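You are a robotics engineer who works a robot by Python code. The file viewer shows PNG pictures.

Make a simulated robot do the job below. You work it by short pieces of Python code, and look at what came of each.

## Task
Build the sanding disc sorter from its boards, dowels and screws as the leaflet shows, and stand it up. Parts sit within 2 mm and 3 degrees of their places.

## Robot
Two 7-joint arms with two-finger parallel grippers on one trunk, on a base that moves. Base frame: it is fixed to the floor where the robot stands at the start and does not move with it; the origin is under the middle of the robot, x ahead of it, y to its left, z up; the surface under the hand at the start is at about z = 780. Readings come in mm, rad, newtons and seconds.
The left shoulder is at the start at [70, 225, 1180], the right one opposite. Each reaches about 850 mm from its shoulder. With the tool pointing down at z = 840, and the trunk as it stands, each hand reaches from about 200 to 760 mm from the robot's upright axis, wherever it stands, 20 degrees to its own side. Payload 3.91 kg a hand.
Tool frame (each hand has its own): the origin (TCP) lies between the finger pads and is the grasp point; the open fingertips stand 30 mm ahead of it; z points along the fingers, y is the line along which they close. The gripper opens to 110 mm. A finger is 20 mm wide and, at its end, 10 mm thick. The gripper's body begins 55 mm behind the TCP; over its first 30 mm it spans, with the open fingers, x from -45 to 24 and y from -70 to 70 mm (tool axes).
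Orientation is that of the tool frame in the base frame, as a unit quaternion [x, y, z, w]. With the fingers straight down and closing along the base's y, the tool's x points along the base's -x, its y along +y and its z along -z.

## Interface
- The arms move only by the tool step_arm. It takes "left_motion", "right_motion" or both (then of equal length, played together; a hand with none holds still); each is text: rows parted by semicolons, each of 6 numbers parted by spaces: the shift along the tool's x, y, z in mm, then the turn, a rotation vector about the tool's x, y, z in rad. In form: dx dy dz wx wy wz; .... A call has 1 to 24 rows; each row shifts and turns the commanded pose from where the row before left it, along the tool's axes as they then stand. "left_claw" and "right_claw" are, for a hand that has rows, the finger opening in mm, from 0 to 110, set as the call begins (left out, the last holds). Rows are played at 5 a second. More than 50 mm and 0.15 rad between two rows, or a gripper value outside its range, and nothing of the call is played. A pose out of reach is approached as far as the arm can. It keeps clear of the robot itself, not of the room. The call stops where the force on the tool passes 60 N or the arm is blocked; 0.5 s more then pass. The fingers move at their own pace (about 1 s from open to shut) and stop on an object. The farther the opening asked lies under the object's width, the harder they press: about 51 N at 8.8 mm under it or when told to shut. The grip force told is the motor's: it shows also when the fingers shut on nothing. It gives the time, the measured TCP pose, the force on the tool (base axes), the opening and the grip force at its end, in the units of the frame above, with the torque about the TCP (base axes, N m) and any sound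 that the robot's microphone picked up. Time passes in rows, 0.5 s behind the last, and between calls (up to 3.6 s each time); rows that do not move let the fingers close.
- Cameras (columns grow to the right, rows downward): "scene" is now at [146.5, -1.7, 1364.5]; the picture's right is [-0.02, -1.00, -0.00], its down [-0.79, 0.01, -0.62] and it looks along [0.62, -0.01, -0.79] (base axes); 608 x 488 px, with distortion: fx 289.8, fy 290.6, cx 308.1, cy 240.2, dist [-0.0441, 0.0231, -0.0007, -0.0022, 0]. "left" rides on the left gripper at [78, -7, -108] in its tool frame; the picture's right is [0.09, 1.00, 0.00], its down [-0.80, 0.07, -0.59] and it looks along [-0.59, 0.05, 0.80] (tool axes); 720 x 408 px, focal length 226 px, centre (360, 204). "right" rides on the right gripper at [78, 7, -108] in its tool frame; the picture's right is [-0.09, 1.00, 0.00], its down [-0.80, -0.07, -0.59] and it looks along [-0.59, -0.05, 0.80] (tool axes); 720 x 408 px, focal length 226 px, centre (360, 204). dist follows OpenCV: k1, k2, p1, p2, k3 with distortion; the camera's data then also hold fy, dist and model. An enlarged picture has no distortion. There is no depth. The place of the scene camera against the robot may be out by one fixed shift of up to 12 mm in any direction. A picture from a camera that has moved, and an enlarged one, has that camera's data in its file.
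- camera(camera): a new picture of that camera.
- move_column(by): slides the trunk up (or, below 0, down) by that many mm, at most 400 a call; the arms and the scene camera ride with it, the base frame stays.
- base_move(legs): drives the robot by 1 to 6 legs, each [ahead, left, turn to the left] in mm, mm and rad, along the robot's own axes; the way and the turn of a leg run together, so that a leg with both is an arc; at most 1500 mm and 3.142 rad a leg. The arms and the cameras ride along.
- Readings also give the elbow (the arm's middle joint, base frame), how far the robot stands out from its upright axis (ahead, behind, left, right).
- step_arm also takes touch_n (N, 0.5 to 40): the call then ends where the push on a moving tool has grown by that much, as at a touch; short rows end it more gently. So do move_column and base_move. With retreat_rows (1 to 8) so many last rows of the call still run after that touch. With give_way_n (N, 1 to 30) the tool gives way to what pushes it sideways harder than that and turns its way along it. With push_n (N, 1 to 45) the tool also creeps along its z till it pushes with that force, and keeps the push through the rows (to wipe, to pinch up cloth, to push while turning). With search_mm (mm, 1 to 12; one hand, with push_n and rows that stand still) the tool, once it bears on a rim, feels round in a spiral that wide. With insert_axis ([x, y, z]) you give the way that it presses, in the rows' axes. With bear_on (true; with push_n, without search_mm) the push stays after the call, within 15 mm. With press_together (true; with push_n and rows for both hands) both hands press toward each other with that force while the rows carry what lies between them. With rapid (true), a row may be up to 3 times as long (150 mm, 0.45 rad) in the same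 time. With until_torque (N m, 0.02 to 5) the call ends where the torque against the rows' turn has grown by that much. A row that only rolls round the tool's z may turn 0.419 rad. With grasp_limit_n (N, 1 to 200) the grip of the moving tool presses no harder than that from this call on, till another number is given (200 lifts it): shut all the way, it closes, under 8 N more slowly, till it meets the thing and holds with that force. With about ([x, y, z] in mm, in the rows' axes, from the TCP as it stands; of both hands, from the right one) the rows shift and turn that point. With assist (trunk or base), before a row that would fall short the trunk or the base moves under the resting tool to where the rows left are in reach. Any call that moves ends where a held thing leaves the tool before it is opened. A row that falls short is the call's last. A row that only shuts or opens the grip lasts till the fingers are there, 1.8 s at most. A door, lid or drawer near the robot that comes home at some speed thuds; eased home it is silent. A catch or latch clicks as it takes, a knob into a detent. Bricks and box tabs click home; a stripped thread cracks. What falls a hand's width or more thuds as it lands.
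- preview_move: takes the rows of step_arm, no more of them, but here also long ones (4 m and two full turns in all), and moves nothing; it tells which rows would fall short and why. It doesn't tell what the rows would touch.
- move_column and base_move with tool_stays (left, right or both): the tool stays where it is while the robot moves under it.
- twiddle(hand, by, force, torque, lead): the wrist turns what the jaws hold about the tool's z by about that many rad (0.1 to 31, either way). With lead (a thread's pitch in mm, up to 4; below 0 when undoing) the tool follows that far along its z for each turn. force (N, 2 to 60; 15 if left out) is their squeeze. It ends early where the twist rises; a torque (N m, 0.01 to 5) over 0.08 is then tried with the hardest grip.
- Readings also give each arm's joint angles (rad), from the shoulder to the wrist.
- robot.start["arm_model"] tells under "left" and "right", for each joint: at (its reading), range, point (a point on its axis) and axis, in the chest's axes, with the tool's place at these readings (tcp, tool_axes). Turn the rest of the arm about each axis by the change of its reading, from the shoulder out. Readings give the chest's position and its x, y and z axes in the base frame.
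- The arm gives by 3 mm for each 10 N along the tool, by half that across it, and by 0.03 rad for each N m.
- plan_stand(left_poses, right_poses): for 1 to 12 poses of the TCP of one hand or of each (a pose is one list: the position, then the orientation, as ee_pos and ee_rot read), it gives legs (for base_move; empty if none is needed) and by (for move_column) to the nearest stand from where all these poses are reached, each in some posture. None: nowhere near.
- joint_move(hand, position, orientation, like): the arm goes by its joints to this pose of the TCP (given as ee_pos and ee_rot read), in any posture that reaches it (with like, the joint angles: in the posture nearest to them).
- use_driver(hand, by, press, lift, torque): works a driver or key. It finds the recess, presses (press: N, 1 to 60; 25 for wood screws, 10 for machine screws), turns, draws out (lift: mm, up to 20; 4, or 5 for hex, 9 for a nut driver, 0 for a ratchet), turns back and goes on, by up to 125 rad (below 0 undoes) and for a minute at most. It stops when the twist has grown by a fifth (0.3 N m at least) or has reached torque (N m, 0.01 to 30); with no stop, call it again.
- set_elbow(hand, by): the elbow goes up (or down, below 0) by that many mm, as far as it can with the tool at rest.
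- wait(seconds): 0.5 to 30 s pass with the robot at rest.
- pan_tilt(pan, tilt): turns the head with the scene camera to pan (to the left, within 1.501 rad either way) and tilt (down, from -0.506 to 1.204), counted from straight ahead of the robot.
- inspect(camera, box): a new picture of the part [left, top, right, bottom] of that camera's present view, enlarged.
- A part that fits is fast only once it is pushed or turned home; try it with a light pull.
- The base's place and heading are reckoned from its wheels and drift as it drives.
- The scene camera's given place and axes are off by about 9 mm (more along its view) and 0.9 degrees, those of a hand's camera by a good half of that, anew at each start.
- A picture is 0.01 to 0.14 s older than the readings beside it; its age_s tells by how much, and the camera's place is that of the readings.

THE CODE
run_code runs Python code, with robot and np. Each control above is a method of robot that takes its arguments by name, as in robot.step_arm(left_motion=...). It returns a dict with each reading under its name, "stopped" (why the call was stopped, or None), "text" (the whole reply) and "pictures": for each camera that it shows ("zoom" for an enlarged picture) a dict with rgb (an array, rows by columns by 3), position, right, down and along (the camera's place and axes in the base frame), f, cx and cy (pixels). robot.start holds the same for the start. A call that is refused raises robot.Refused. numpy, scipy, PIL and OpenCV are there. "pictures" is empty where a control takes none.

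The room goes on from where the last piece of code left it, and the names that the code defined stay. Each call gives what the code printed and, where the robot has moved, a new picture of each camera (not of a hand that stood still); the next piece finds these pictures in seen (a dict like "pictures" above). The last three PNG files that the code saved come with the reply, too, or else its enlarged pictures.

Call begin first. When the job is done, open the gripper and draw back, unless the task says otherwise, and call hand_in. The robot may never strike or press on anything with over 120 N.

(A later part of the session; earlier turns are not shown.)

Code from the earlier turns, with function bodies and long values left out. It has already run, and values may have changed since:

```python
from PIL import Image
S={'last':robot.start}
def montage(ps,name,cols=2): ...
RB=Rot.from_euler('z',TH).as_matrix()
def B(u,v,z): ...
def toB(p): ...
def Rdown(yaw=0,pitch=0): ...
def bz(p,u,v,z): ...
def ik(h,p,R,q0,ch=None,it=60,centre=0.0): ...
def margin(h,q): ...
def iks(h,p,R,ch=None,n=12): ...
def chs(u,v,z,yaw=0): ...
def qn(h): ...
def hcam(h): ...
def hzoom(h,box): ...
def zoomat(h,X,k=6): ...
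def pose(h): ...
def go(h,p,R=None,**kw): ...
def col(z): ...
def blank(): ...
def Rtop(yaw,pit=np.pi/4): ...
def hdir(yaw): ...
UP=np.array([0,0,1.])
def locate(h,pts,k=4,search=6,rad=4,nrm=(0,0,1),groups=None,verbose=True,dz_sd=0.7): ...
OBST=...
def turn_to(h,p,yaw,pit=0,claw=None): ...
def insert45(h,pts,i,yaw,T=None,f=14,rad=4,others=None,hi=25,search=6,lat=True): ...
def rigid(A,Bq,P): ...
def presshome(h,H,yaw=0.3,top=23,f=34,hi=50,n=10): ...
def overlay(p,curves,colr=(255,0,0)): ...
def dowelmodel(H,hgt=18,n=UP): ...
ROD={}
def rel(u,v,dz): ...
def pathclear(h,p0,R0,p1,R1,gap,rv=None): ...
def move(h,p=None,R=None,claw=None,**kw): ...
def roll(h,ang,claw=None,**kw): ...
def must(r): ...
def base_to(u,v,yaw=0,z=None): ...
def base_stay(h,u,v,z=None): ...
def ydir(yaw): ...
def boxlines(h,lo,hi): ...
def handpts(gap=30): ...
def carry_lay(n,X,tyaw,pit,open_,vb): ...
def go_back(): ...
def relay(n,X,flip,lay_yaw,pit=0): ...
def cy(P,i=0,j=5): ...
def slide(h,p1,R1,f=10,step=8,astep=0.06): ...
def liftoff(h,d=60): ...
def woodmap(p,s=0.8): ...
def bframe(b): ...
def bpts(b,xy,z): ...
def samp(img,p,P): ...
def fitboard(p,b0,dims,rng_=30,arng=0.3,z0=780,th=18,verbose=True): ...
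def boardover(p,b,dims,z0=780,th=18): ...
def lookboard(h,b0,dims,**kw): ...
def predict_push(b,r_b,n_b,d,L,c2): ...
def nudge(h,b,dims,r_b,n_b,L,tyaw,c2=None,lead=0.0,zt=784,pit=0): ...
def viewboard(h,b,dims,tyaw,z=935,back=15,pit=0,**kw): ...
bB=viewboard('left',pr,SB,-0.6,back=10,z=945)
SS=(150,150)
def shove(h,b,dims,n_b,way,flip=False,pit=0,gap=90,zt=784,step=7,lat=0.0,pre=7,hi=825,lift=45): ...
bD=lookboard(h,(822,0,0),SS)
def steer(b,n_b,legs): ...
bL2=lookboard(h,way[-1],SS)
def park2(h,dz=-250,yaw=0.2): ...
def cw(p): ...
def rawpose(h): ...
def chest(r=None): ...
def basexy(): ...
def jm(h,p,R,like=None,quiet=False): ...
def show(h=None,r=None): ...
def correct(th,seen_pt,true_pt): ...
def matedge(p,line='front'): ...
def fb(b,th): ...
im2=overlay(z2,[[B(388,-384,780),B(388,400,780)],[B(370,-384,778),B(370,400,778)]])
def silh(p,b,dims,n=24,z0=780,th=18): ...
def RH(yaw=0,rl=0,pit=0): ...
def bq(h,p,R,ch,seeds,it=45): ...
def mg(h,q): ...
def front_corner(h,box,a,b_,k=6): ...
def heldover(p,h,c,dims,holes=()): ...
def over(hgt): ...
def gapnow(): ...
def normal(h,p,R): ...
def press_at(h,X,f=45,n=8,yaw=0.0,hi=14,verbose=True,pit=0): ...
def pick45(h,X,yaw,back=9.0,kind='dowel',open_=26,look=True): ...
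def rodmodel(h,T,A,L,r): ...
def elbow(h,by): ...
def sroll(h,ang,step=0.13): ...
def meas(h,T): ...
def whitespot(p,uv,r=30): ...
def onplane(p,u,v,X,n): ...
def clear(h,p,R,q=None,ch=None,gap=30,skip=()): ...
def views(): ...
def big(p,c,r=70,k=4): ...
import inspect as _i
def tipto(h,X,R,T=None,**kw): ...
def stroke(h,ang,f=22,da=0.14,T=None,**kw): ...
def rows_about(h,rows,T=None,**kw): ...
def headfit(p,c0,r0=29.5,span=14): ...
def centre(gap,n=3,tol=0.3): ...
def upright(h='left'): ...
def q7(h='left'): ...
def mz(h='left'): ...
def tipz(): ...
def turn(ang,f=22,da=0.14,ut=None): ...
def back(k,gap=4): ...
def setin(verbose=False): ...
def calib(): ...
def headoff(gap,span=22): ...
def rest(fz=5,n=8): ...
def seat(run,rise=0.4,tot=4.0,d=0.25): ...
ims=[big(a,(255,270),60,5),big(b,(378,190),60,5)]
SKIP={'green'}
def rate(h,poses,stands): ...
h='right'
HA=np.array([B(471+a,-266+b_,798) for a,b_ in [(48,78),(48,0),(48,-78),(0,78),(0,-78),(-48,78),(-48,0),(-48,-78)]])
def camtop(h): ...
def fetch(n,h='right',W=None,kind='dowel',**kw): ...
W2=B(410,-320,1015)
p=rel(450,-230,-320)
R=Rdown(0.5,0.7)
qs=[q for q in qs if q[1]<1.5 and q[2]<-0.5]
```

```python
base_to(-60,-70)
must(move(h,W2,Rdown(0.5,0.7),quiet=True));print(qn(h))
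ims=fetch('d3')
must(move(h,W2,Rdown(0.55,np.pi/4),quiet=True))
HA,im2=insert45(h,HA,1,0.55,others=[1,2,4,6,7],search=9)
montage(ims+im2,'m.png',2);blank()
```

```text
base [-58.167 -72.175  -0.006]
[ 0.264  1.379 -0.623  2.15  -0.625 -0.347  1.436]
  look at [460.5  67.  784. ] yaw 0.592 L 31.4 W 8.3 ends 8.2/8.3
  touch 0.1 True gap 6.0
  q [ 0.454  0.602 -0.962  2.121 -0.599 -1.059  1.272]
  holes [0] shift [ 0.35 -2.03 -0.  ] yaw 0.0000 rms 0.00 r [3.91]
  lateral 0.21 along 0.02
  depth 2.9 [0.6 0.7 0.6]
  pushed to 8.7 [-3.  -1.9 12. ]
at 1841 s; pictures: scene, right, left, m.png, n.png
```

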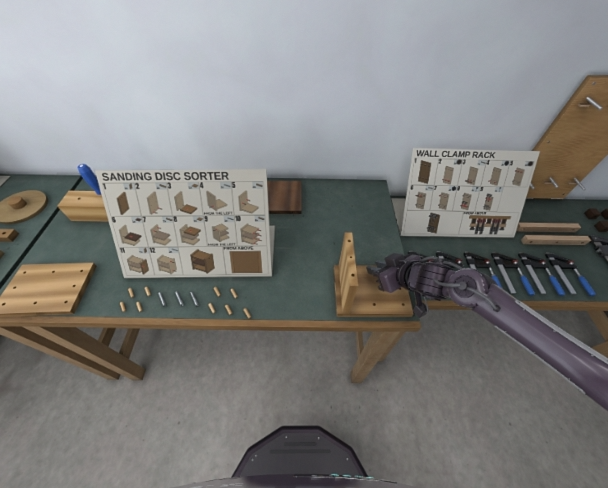

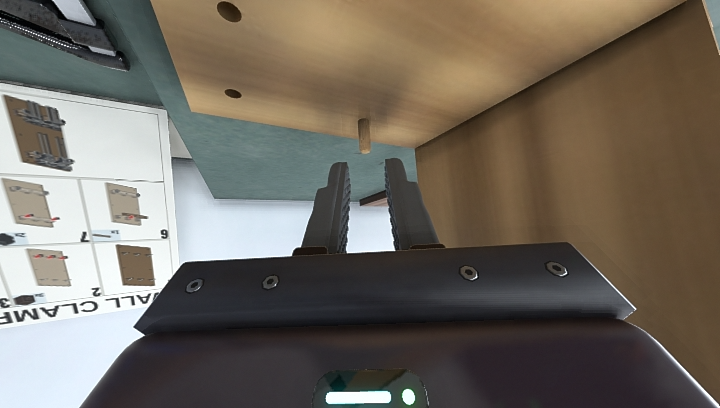

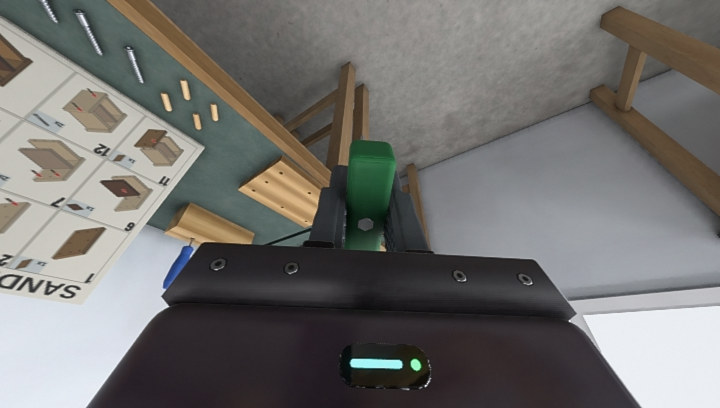

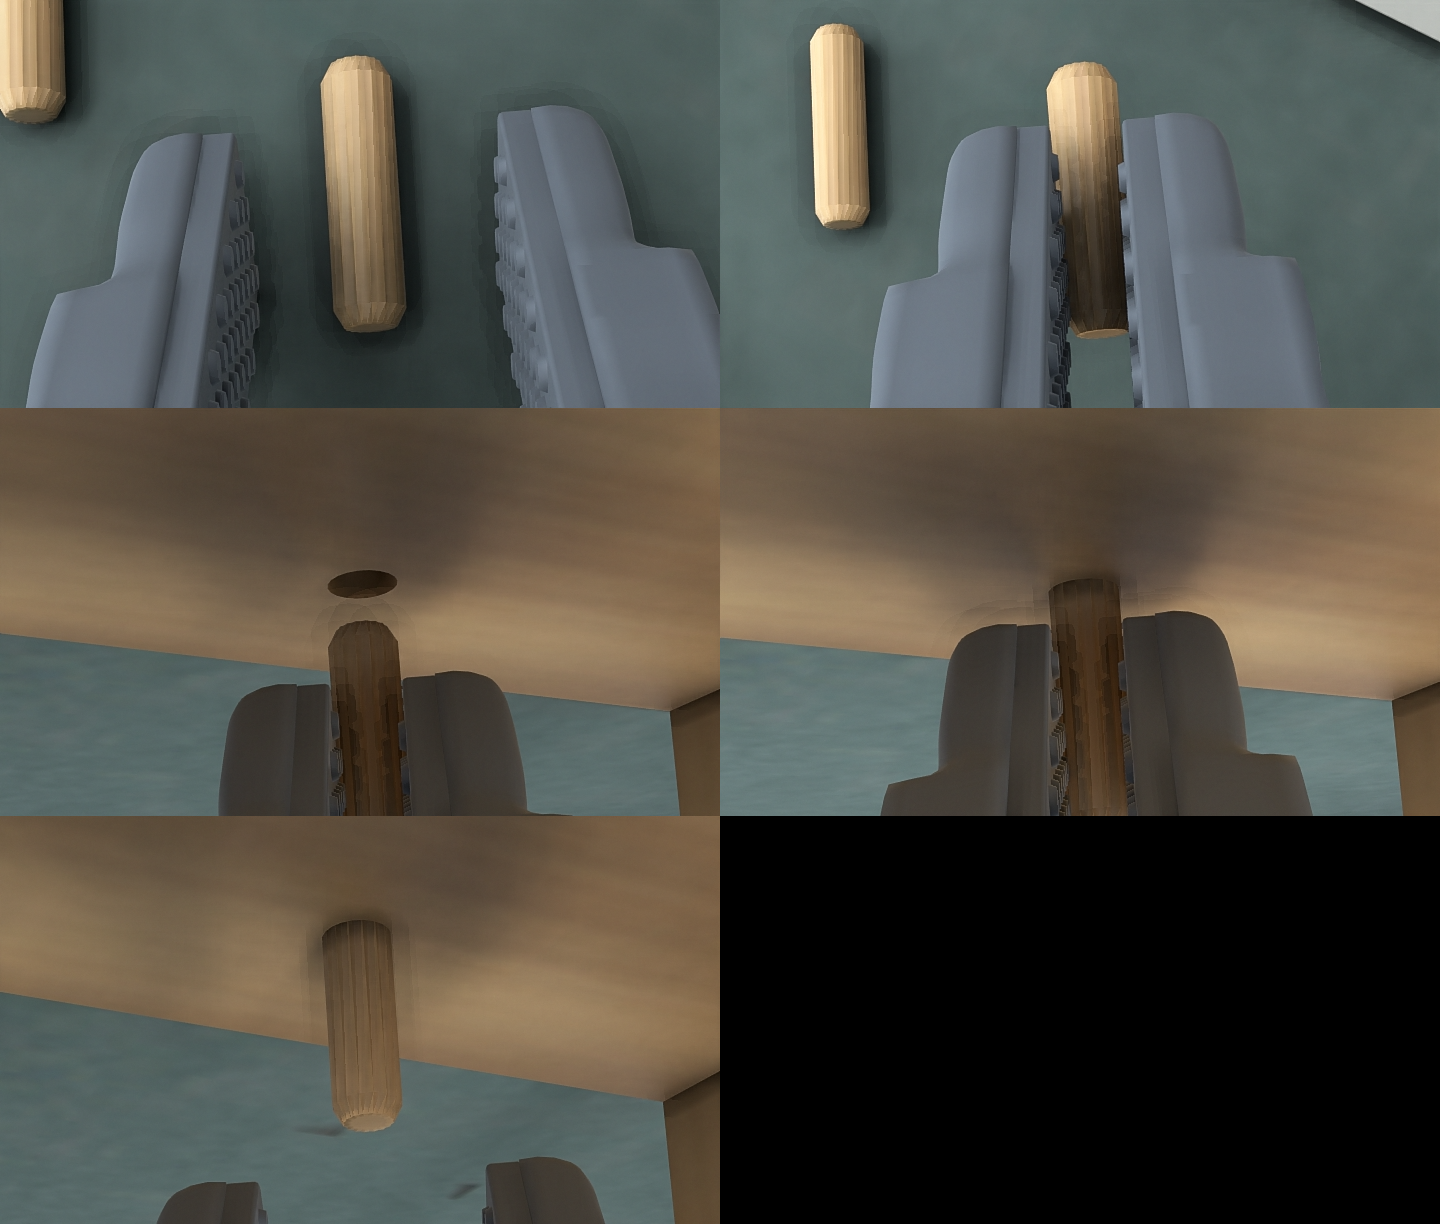

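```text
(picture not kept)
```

```python
must(move(h,W2,Rdown(0.55,np.pi/4),quiet=True))
ims=fetch('d4')
must(move(h,W2,Rdown(0.55,np.pi/4),quiet=True))
HA,im2=insert45(h,HA,6,0.55,others=[2,4,6,7],search=7)
montage(ims+im2[1:],'m.png',2);blank()
```

```text
look at [404.1  68.6 784. ] yaw 0.592 L 31.2 W 8.3 ends 8.2/8.3
  touch 0.3 True gap 6.3
  q [ 0.4    0.581 -0.92   2.121 -0.564 -1.07   1.199]
  holes [0, 1, 2, 3] shift [-0.49  0.56  0.25] yaw -0.0077 rms 0.23 r [3.9, 3.62, 3.92, 3.94]
  lateral 0.07 along -0.02
  depth 3.7 [-1.4 -0.2  4.3]
  pushed to 7.6 [-3.7 -1.4 13.5]
at 1871 s; pictures: scene, right, m.png, n.png
```

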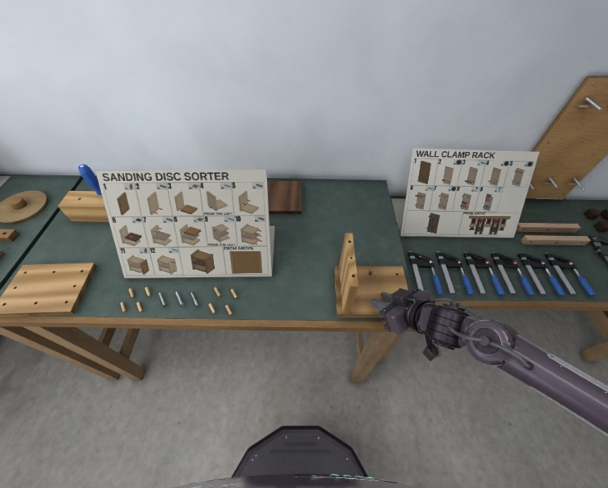

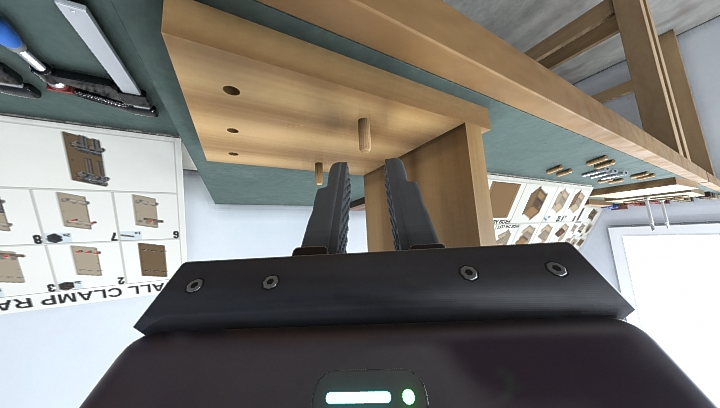

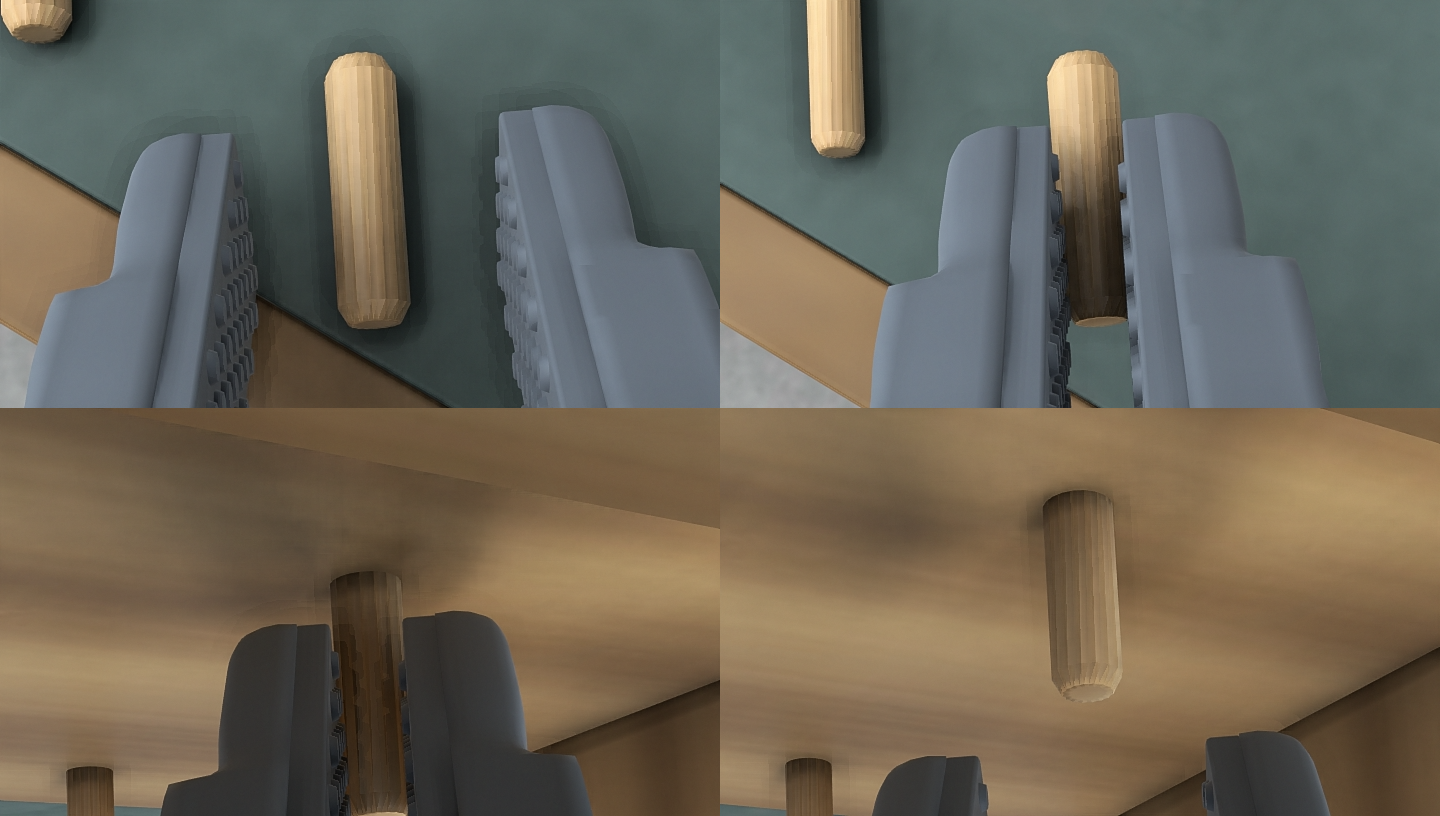

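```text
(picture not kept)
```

```python
must(move(h,B(420,-310,905),Rdown(1.0,0.3),claw=0,quiet=True))
must(move(h,B(423,-280,890),Rdown(1.5,0),quiet=True));print(qn(h))
presshome(h,HA[6],yaw=1.5,top=23);print(qn(h))
presshome(h,HA[1],yaw=1.5,top=23);print(qn(h))
must(move(h,B(450,-330,880),Rdown(1.2,0.5),claw=30,quiet=True))
p=hzoom(h,[240,40,480,176]);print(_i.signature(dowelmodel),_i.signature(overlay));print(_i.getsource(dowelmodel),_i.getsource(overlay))
```

```text
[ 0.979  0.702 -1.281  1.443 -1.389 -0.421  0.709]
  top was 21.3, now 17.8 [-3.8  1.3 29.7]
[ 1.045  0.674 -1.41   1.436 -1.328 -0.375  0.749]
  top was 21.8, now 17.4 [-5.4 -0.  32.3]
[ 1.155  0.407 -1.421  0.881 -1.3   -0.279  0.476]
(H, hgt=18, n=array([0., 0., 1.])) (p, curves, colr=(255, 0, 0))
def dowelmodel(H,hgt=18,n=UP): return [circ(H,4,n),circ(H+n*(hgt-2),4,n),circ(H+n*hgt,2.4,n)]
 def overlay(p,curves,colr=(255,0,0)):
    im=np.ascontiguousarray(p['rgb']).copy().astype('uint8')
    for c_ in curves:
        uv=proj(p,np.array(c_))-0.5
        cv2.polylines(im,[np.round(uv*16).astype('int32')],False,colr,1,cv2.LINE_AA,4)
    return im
at 1892 s; pictures: scene, right, 2151_zoom.png
```

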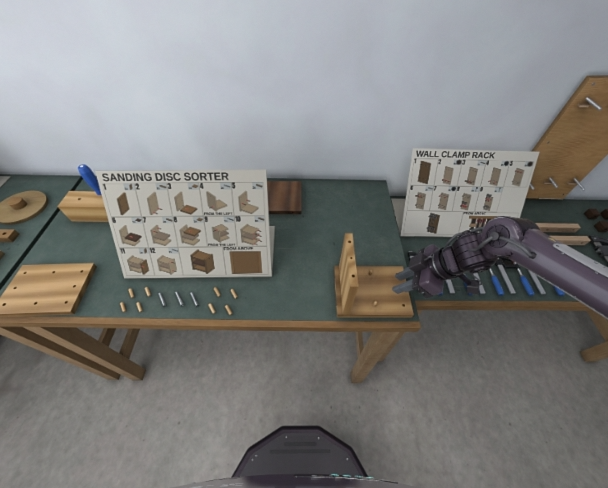

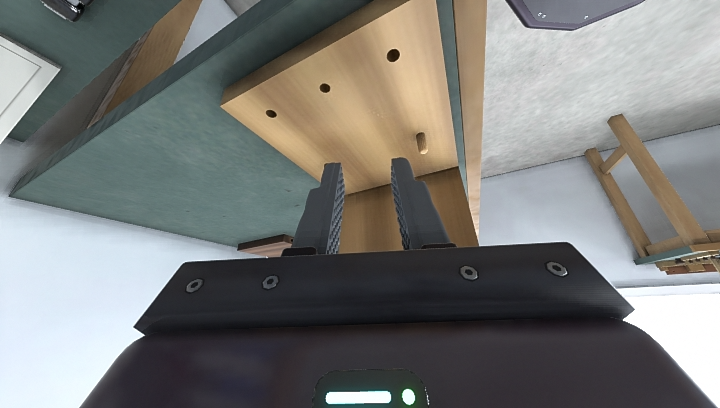

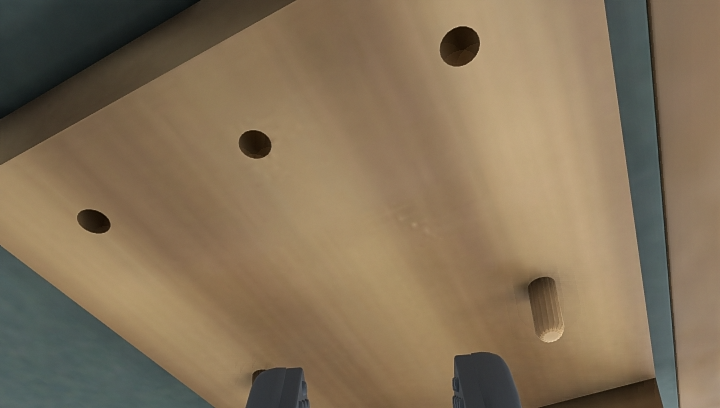

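```python
must(move(h,B(450,-340,890),Rdown(1.4,0.6),claw=60,tail=1,quiet=True))
Q,obs,ims=locate(h,HA[[2,4,7]],search=6);HA=rigid(HA[[2,4,7]],Q,HA)
montage([overlay(zoomat(h,HA[i]+UP*9),dowelmodel(HA[i])) for i in (1,6)],'m.png');blank()
print(bD,bL2,bB)
```

```text
holes [0, 1, 2] shift [-2.06 -1.53 -0.17] yaw 0.0029 rms 0.12 r [3.91, 3.62, 3.91]
[832.693   0.493   0.001] [828.703 186.708   0.003] [468.6   623.574  -1.537]
at 1893 s; pictures: scene, right, m.png, n.png
```

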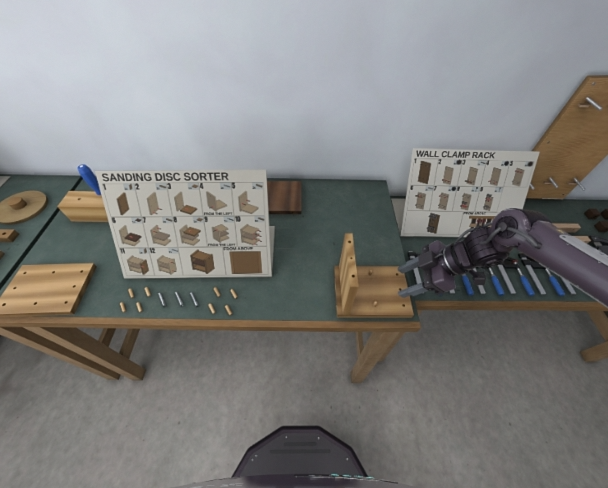

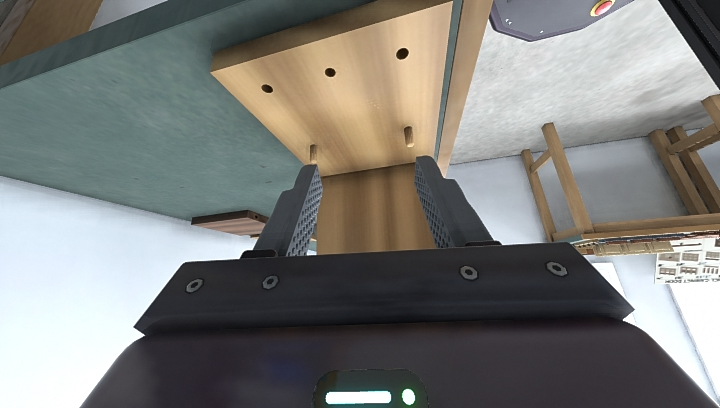

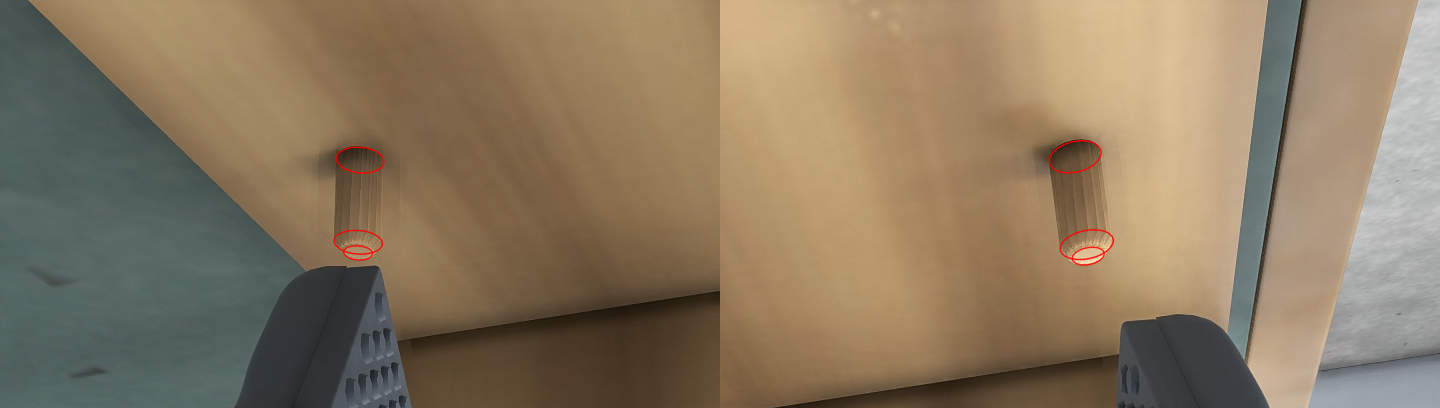

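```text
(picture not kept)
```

```python
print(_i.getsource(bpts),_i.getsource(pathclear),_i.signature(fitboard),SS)
def shovepose(bb,dims,n_b,flip,pit,back=0,z=784,lat=0.):
    n_b=np.array(n_b,float);half=abs(n_b)@np.array(dims)/2;an=np.arctan2(n_b[1],n_b[0]);t_b=np.array([-n_b[1],n_b[0]])
    ty=bb[2]+an+(np.pi if flip else 0);R=Rdown(ty,pit);zz=R[:,2];s=np.linalg.norm(zz[:2]);n=hdir(bb[2]+an);lean=-(zz@n)
    ex=10*np.sqrt(1-s*s)+max(0,lean)*(798-784)
    return bpts(bb,-n_b*(half+ex+back)+t_b*lat,z+10*s)[0]-zz*30,R
def trial(h,stand,poses,gap=100,seed=None):
    ch=chs(*stand);q=None;out=[]
    for p,R in poses:
        if q is None:
            qs=[x for x in iks(h,p,R,ch,8) if x[1]<1.6 and x[2]<0]
            if not qs: out.append('none');continue
            q=qs[0]
        else:
            q2,e=ik(h,p,R,q,ch,centre=0.2)
            if e>3e-3: out.append('fail');continue
            q=q2
        w=clear(h,p,R,q,ch,gap=gap,skip=SKIP);w.pop('bench',None)
        out.append('%.2f %s'%(margin(h,q),min(w.items(),key=lambda x:x[1]) if w else ''))
    print(stand,' | '.join(out))
way=steer(bD,(0,-1),[(4,0)]+[(118/6,-np.pi/12*k) for k in range(1,7)]+[(100,-np.pi/2)]*3);print(np.round(way,2))
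P=[shovepose(b,SS,(0,-1),True,0.25) for b in way[::2]]
for st in [(200,-50,1270),(230,-20,1270),(150,-120,1230),(200,-50,1200),(260,0,1230)]: trial(h,st,P)
```

```text
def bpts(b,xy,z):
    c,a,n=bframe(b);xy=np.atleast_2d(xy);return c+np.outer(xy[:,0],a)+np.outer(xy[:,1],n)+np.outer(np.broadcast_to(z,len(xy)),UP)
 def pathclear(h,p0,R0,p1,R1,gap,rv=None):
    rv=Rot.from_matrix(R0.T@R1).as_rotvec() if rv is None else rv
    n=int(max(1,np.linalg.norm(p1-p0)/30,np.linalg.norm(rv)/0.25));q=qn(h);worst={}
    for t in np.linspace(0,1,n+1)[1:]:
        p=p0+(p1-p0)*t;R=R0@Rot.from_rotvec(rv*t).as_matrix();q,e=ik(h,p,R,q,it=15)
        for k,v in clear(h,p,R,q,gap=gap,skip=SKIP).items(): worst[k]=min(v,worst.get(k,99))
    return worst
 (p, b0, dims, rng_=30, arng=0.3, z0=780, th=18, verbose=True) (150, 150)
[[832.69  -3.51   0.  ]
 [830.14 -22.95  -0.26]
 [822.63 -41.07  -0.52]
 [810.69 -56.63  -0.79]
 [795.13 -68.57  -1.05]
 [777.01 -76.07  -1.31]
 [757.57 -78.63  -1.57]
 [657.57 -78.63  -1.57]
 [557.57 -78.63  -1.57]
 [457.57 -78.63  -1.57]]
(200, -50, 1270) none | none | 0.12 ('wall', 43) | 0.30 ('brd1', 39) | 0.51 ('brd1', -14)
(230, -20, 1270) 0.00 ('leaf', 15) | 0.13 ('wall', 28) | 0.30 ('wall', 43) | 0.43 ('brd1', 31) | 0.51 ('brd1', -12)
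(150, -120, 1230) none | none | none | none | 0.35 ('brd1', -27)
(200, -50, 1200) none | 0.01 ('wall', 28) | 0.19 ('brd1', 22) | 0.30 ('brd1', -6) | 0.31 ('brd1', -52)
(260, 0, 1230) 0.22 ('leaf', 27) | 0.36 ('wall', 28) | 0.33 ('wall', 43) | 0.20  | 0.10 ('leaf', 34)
at 1893 s; pictures: none, as the robot has not moved
```

```python
P1=[shovepose(bD,SS,(0,-1),True,0.25,7,825)]+[shovepose(b,SS,(0,-1),True,0.25) for b in way[:8:2]]+[shovepose(way[7],SS,(0,-1),True,0.25)]
for st in [(260,0,1260),(280,0,1260),(280,30,1260),(260,-25,1240),(300,0,1280)]: trial(h,st,P1)
print()
P2=[shovepose(np.array([u,-76,-np.pi/2]),SS,(0,-1),True,0.0) for u in (660,580,500,407)]
for st in [(260,0,1300),(150,0,1300),(100,50,1280),(100,-50,1300),(50,0,1300),(150,50,1330)]: trial(h,st,P2,90)
print(pose('left')[0]@RB,chest()[0]@RB)
```

```text
(260, 0, 1260) 0.19 ('leaf', 37) | 0.15 ('leaf', 19) | 0.34 ('wall', 28) | 0.38 ('wall', 43) | 0.29  | 0.12 ('leaf', 55)
(280, 0, 1260) 0.29 ('leaf', 47) | 0.27 ('leaf', 41) | 0.38 ('wall', 28) | 0.36 ('wall', 43) | 0.24  | 0.14 ('leaf', 55)
(280, 30, 1260) 0.33 ('leaf', 48) | 0.36 ('leaf', 44) | 0.39 ('wall', 28) | 0.37 ('wall', 43) | 0.25  | 0.19 ('leaf', 55)
(260, -25, 1240) 0.10 ('leaf', 31) | 0.08 ('leaf', 15) | 0.27 ('wall', 28) | 0.35 ('wall', 43) | 0.21  | 0.00 ('leaf', 55)
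(300, 0, 1280) 0.32 ('leaf', 54) | 0.32 ('leaf', 52) | 0.40 ('wall', 28) | 0.39 ('wall', 43) | 0.32  | 0.58 ('brd1', -3)

(260, 0, 1300) 0.33 ('brd1', 1) | 0.37 ('brd1', -3) | 0.39 ('brd1', 0) | 0.43 ('brd1', 12)
(150, 0, 1300) 0.33 ('brd1', 55) | 0.34 ('brd1', 13) | 0.35 ('brd1', 0) | 0.38 ('brd1', 5)
(100, 50, 1280) 0.34  | 0.37 ('brd1', 18) | 0.33 ('brd1', 7) | 0.31 ('brd1', 21)
(100, -50, 1300) none | 0.32 ('leaf', 44) | 0.30 ('brd1', 8) | 0.36 ('brd1', -1)
(50, 0, 1300) none | 0.31 ('leaf', 44) | 0.35 ('brd1', 16) | 0.34 ('brd1', 6)
(150, 50, 1330) 0.43  | 0.45 ('brd1', 30) | 0.41 ('brd1', 16) | 0.47 ('brd1', 17)
[ 161.734  457.638 1038.1  ] [ -55.903  -70.28  1332.9  ]
at 1893 s; pictures: none, as the robot has not moved
```

```python
OBST['dow']=((415,-275,798),(525,-258,817))
must(move(h,B(430,-300,1045),Rdown(1.2,0.3),quiet=True));print(qn(h),toB(S['last']['right_elbow']))
base_to(280,25,z=1275)
print(qn(h),toB(S['last']['right_elbow']),toB(pose(h)[0]))
must(go(h,B(800,-20,945),Rdown(np.pi/2,0.1),claw=100));print(qn(h))
b=lookboard(h,bD,SS);print(b);Image.fromarray(S['lb']).save('m.png')
```

```text
[ 1.189  1.03  -1.189  1.782 -1.396 -0.044  1.063] [ 155.125 -544.452 1279.8  ]
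base [280.709  25.45   -0.002]
[ 1.185  1.028 -1.185  1.778 -1.396 -0.044  1.061] [ 494.542 -448.172 1221.6  ] [ 768.509 -197.177  987.   ]
right p [799.5 -19.  944.8] z [-0.002  0.099 -0.995] y [-1.    -0.     0.002] F [-0.4  0.2 -0.3] M [ 0.04 -0.    0.  ] gap 99.9 0.1
[ 1.604  0.346 -1.822  1.424 -1.246  0.11   1.089]
  board [835.036   7.879   0.008] edge points [18, 24, 24, 24] grow -0.53 mad 0.17
[835.036   7.879   0.008]
at 1901 s; pictures: scene, right, left, m.png
```

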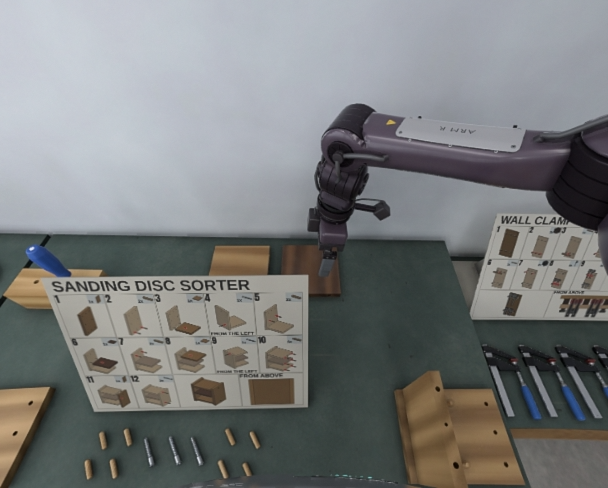

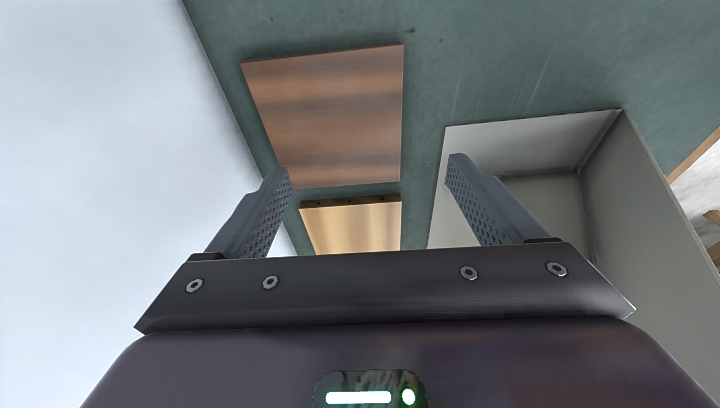

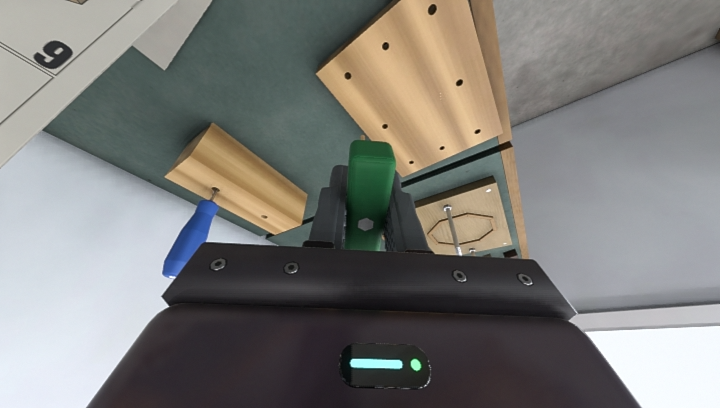

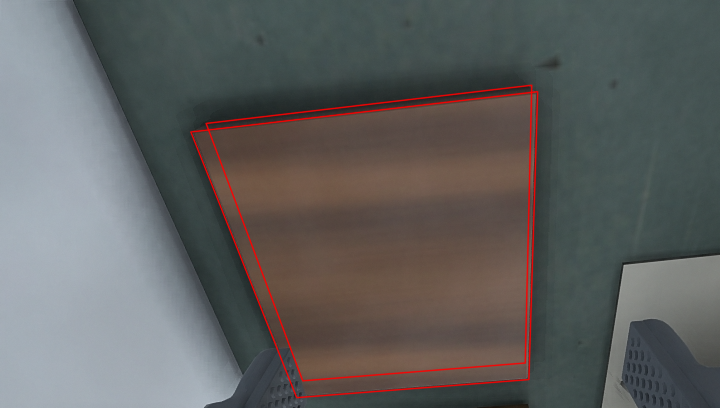

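```python
bD=b
p=hcam(h)
print('plate corner',bz(p,445.5,126.5,782),'leaf corner',bz(p,622,109.5,782),'light2 edge',bz(p,299,208,798),bz(p,401,201.5,798),'mat back',bz(p,183,0,780))
way=steer(bD,(0,-1),[(6,0)]+[(120/6,-np.pi/12*k) for k in range(1,7)]+[(40,-np.pi/2)]);print(np.round(way,2))
```

```text
plate corner [707.3  18.3 782. ] leaf corner [515.9  15.8 782. ] light2 edge [905.  116.8 798. ] [757.5 117.3 798. ] mat back [ 945.  -112.3  780. ]
[[835.06   1.88   0.  ]
 [832.46 -17.89  -0.26]
 [824.83 -36.32  -0.52]
 [812.69 -52.14  -0.79]
 [796.86 -64.28  -1.05]
 [778.44 -71.91  -1.31]
 [758.67 -74.52  -1.57]
 [718.67 -74.52  -1.57]]
at 1901 s; pictures: none, as the robot has not moved
```

```python
shove(h,bD,SS,(0,-1),way,flip=True,pit=0.25,gap=100,pre=5)
print(qn(h))
must(go(h,B(740,-75,950),Rdown(0.0,0.1)))
b=lookboard(h,way[-1],SS);print(b);Image.fromarray(S['lb']).save('m.png')
```

```text
shoved; F [-0.4  0.3 -0.3]
[ 1.164  0.524 -1.499  1.497 -1.227 -0.532  2.424]
right p [739.2 -74.7 950.2] z [ 0.1    0.002 -0.995] y [0.004 1.    0.002] F [ 0.3 -1.1 -0.1] M [-0.01 -0.    0.  ] gap 99.9 0.1
  board [ 736.    -103.018   -1.151] edge points [19, 15, 0, 0] grow -0.08 mad 0.06
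[ 736.    -103.018   -1.151]
at 1926 s; pictures: scene, right, m.png
```

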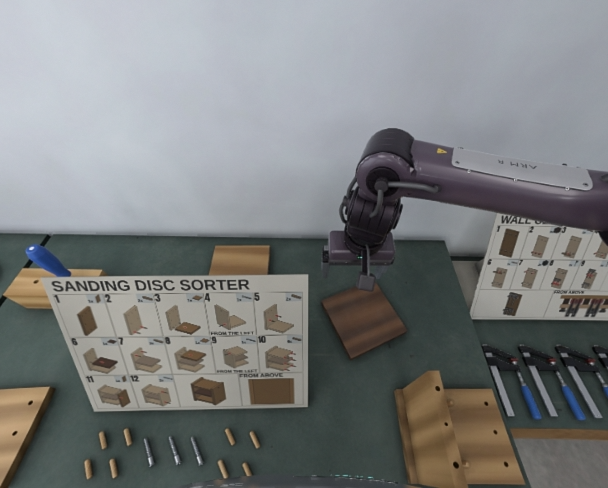

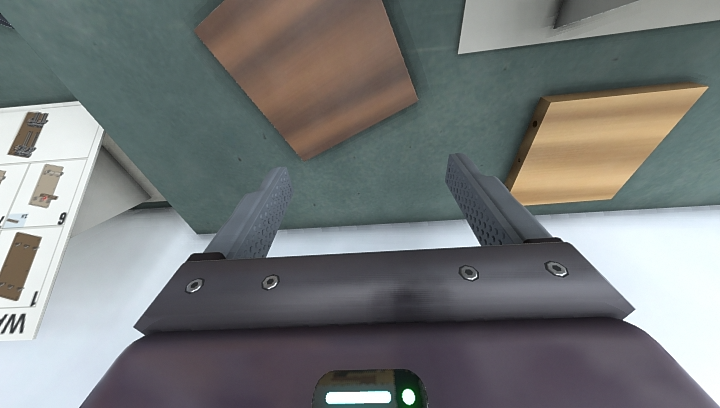

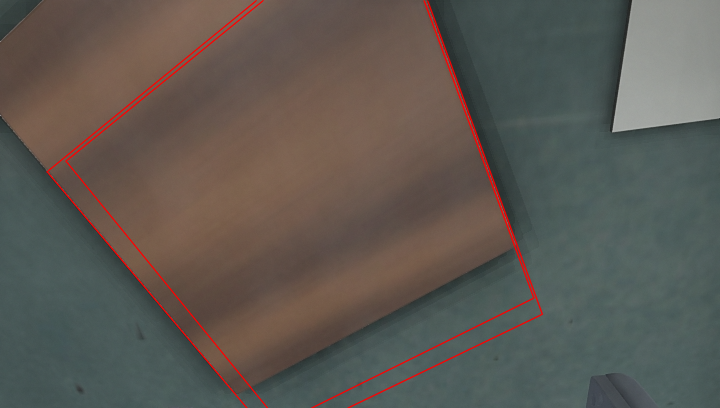

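```python
must(go(h,B(700,-110,960),Rdown(0.0,0.0)))
b=lookboard(h,np.array([712,-113,-1.14]),SS);print(b);Image.fromarray(S['lb']).save('m.png')
```

```text
right p [ 700.3 -109.7  959.8] z [-0.004 -0.    -1.   ] y [-0.003  1.    -0.   ] F [0.3 0.3 0. ] M [-0.01  0.03  0.04] gap 99.9 0.2
  board [ 703.744 -116.341   -1.154] edge points [24, 24, 24, 24] grow -0.07 mad 0.05
[ 703.744 -116.341   -1.154]
at 1928 s; pictures: scene, right, m.png
```

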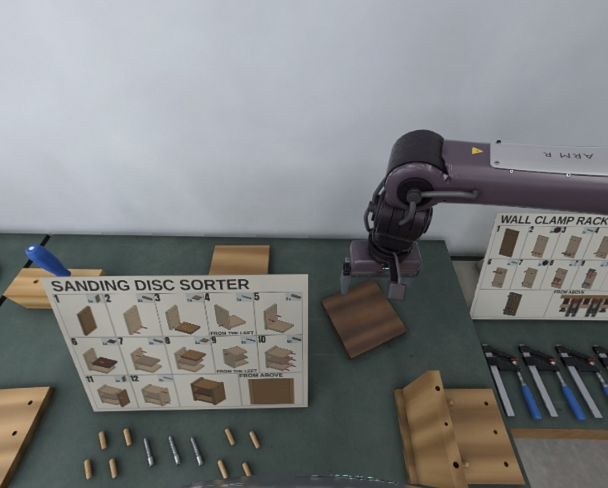

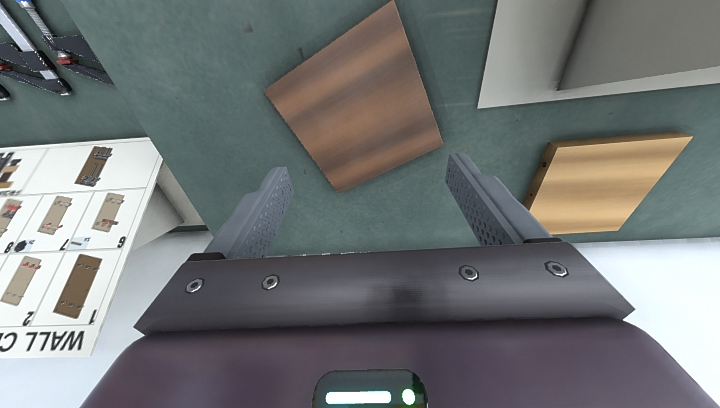

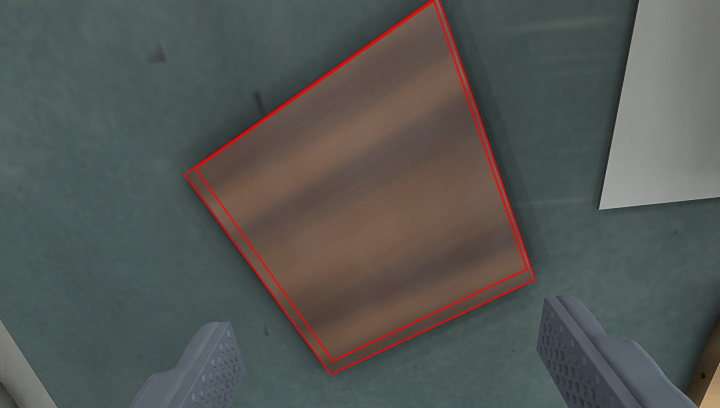

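```python
bD=b
way=steer(bD,(0,-1),[(15,-1.24),(17,-1.34)]);print(np.round(way,2))
shove(h,bD,SS,(0,-1),way,flip=True,pit=0.0,gap=100,lat=8)
must(go(h,B(675,-125,960),Rdown(0.1,0.0),quiet=True))
bD=lookboard(h,way[-1],SS)
L=(-76-bD[1])/np.cos((bD[2]+np.pi/2)/2)
way=steer(bD,(-1,0),[(L*0.45,(bD[2]-np.pi/2)/2),(L*0.45,-np.pi/2),(L*0.1,-np.pi/2)]);print(np.round(way,2))
shove(h,bD,SS,(-1,0),way,flip=False,pit=0.0,gap=100,lat=6)
must(turn_to(h,B(680,-80,960),0.3))
bD=lookboard(h,way[-1],SS);Image.fromarray(S['lb']).save('m.png');print(qn(h))
```

```text
[[ 689.78 -121.81   -1.24]
 [ 673.46 -126.52   -1.34]]
  shoved; F [ 0.6 -0.2 -0.1]
  board [ 673.172 -125.417   -1.337] edge points [24, 24, 24, 24] grow -0.14 mad 0.05
[[ 669.26 -103.38   -1.45]
 [ 667.95  -81.04   -1.57]
 [ 667.95  -76.07   -1.57]]
  shoved; F [ 0.4 -1.1 -0.4]
Traceback (most recent call last):
  File "code30", line 9, in turn_to
    if abs(d)>1.0: roll(h,-d)
                   ~~~~^^^^^^
  File "code42", line 23, in roll
    guard(h,CMD[h][0],None,claw,rv=np.array([0,0,ang]));return _roll(h,ang,claw,**kw)
    ~~~~~^^^^^^^^^^^^^^^^^^^^^^^^^^^^^^^^^^^^^^^^^^^^^^
  File "code49", line 4, in guard
    _guard(h,p,R,claw,rv)
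    ~~~~~~^^^^^^^^^^^^^^^
  File "code42", line 15, in guard
    if w and min(w.values())<4: raise Exception('path too close: %s to %s'%(w,toB(p).round()))
                                ^^^^^^^^^^^^^^^^^^^^^^^^^^^^^^^^^^^^^^^^^^^^^^^^^^^^^^^^^^^^^^
Exception: path too close: {'brd1': 3} to [ 662. -167.  859.]
at 1948 s; pictures: scene, right, 2219_zoom.png
```

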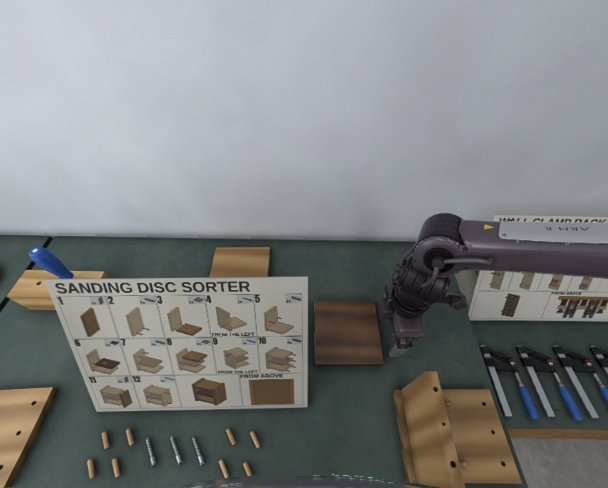

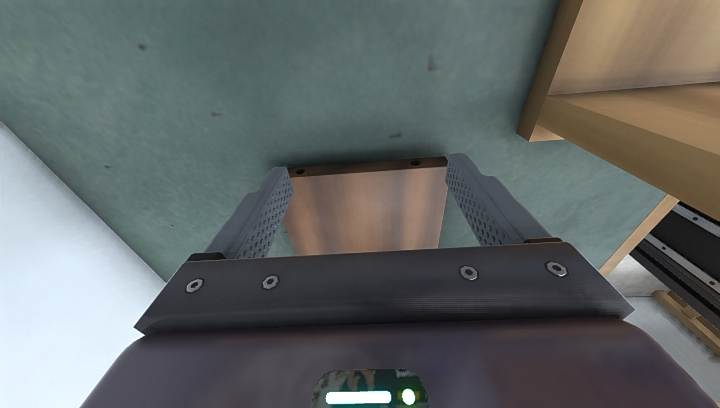

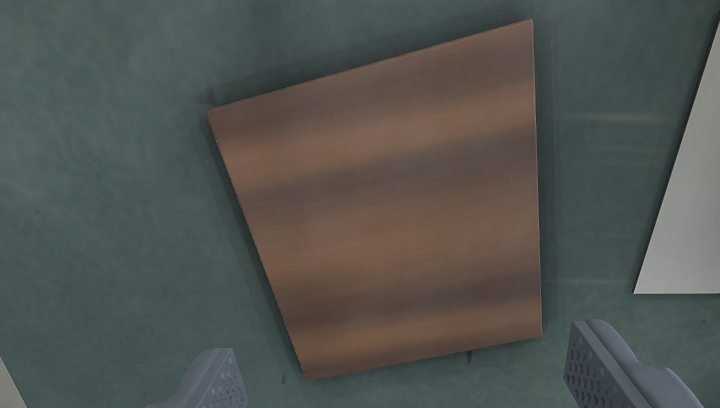

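```python
must(move(h,B(700,-110,970),quiet=True))
must(turn_to(h,B(700,-80,970),0.1))
bD=lookboard(h,way[-1],SS);print(qn(h))
base_stay(h,150,50,1330)
must(go(h,B(665,-80,965),Rdown(0.0,0)));print(qn(h),toB(S['last']['right_elbow']))
bD=lookboard(h,bD,SS);Image.fromarray(S['lb']).save('m.png')
```

```text
board [669.75  -76.078  -1.57 ] edge points [23, 24, 24, 0] grow -0.24 mad 0.03
[ 1.738  0.578 -1.913  1.932 -1.285  0.04   2.81 ]
base [148.867  51.913  -0.002] hand [698. -81. 970.]
right p [664.6 -80.3 964. ] z [-0.004  0.004 -1.   ] y [0.003 1.    0.004] F [ 0.6  0.  -0.5] M [-0.01  0.04  0.01] gap 99.9 0.1
[ 1.599  0.469 -1.955  1.463 -1.199  0.066  2.576] [ 480.749 -297.815 1333.7  ]
  board [668.745 -76.631  -1.569] edge points [24, 24, 24, 24] grow -0.23 mad 0.04
at 1958 s; pictures: scene, right, left, m.png
```

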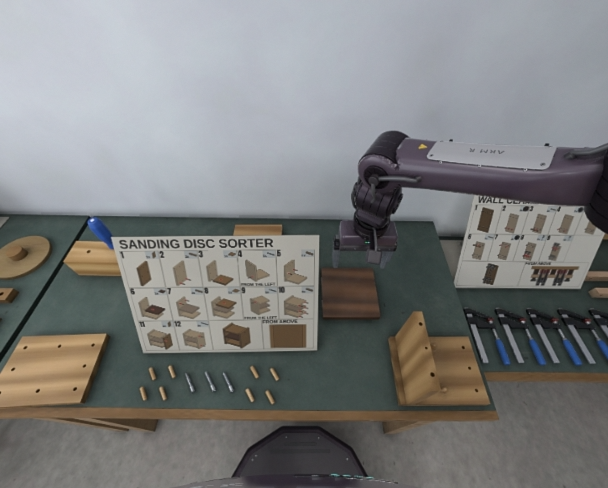

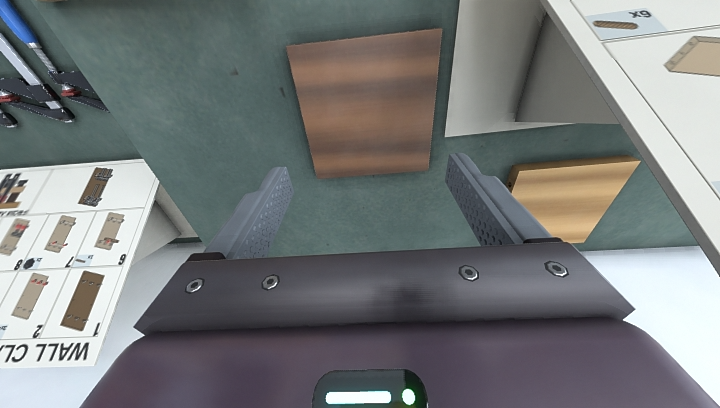

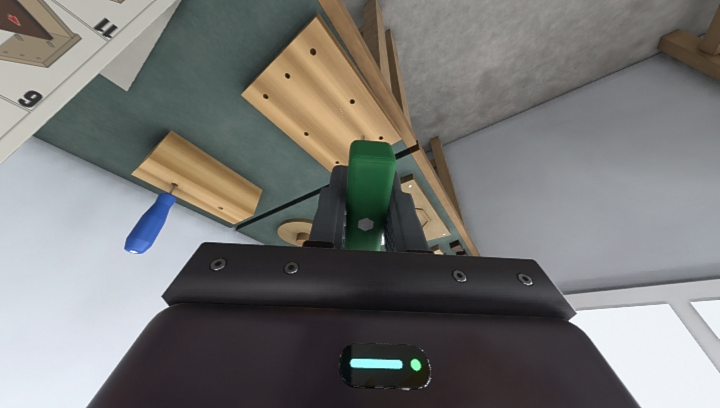

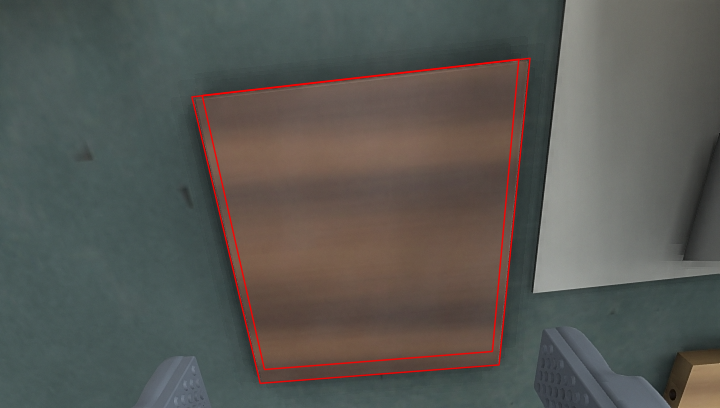

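```python
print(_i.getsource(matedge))
way=steer(bD,(0,-1),[(50,-1.585),(70,-np.pi/2),(80,-np.pi/2)]);print(np.round(way,2))
shove(h,bD,SS,(0,-1),way,flip=True,pit=0.0,gap=84);print(qn(h))
must(move(h,pose(h)[0]+UP*60,quiet=True))
must(go(h,B(450,-72,965),Rdown(0.0,0),claw=100,quiet=True))
bD=lookboard(h,way[-1],SS);Image.fromarray(S['lb']).save('m.png')
print(matedge(hcam(h)))
```

```text
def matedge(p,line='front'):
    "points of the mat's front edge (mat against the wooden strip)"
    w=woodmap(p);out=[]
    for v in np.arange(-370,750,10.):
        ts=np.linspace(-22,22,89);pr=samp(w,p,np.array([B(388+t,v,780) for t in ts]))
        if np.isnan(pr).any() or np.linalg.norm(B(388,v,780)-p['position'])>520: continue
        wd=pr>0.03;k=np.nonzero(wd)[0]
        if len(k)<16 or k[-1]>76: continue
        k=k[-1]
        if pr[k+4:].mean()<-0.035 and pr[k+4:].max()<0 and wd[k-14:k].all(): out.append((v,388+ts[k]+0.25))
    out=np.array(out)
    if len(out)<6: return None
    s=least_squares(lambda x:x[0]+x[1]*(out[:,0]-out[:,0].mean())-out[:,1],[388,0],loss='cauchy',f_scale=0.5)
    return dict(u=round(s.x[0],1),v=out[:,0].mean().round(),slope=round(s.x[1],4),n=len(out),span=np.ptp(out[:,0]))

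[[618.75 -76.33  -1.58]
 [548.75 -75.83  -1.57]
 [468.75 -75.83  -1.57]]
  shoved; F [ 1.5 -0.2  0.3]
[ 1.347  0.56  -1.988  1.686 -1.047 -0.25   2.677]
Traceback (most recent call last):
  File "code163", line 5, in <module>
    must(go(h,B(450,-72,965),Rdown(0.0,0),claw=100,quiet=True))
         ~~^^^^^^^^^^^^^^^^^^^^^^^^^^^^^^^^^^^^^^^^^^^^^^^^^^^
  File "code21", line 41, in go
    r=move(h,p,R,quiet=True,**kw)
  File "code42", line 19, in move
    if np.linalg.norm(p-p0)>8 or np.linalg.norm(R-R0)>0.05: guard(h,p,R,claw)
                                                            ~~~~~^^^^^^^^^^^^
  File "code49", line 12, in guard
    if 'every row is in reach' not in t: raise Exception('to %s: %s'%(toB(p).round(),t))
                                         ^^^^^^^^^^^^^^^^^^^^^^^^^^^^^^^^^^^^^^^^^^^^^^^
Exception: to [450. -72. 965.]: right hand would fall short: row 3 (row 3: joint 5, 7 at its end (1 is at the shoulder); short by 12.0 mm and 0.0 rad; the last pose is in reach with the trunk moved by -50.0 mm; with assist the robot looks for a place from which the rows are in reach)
at 1975 s; pictures: scene, right
```

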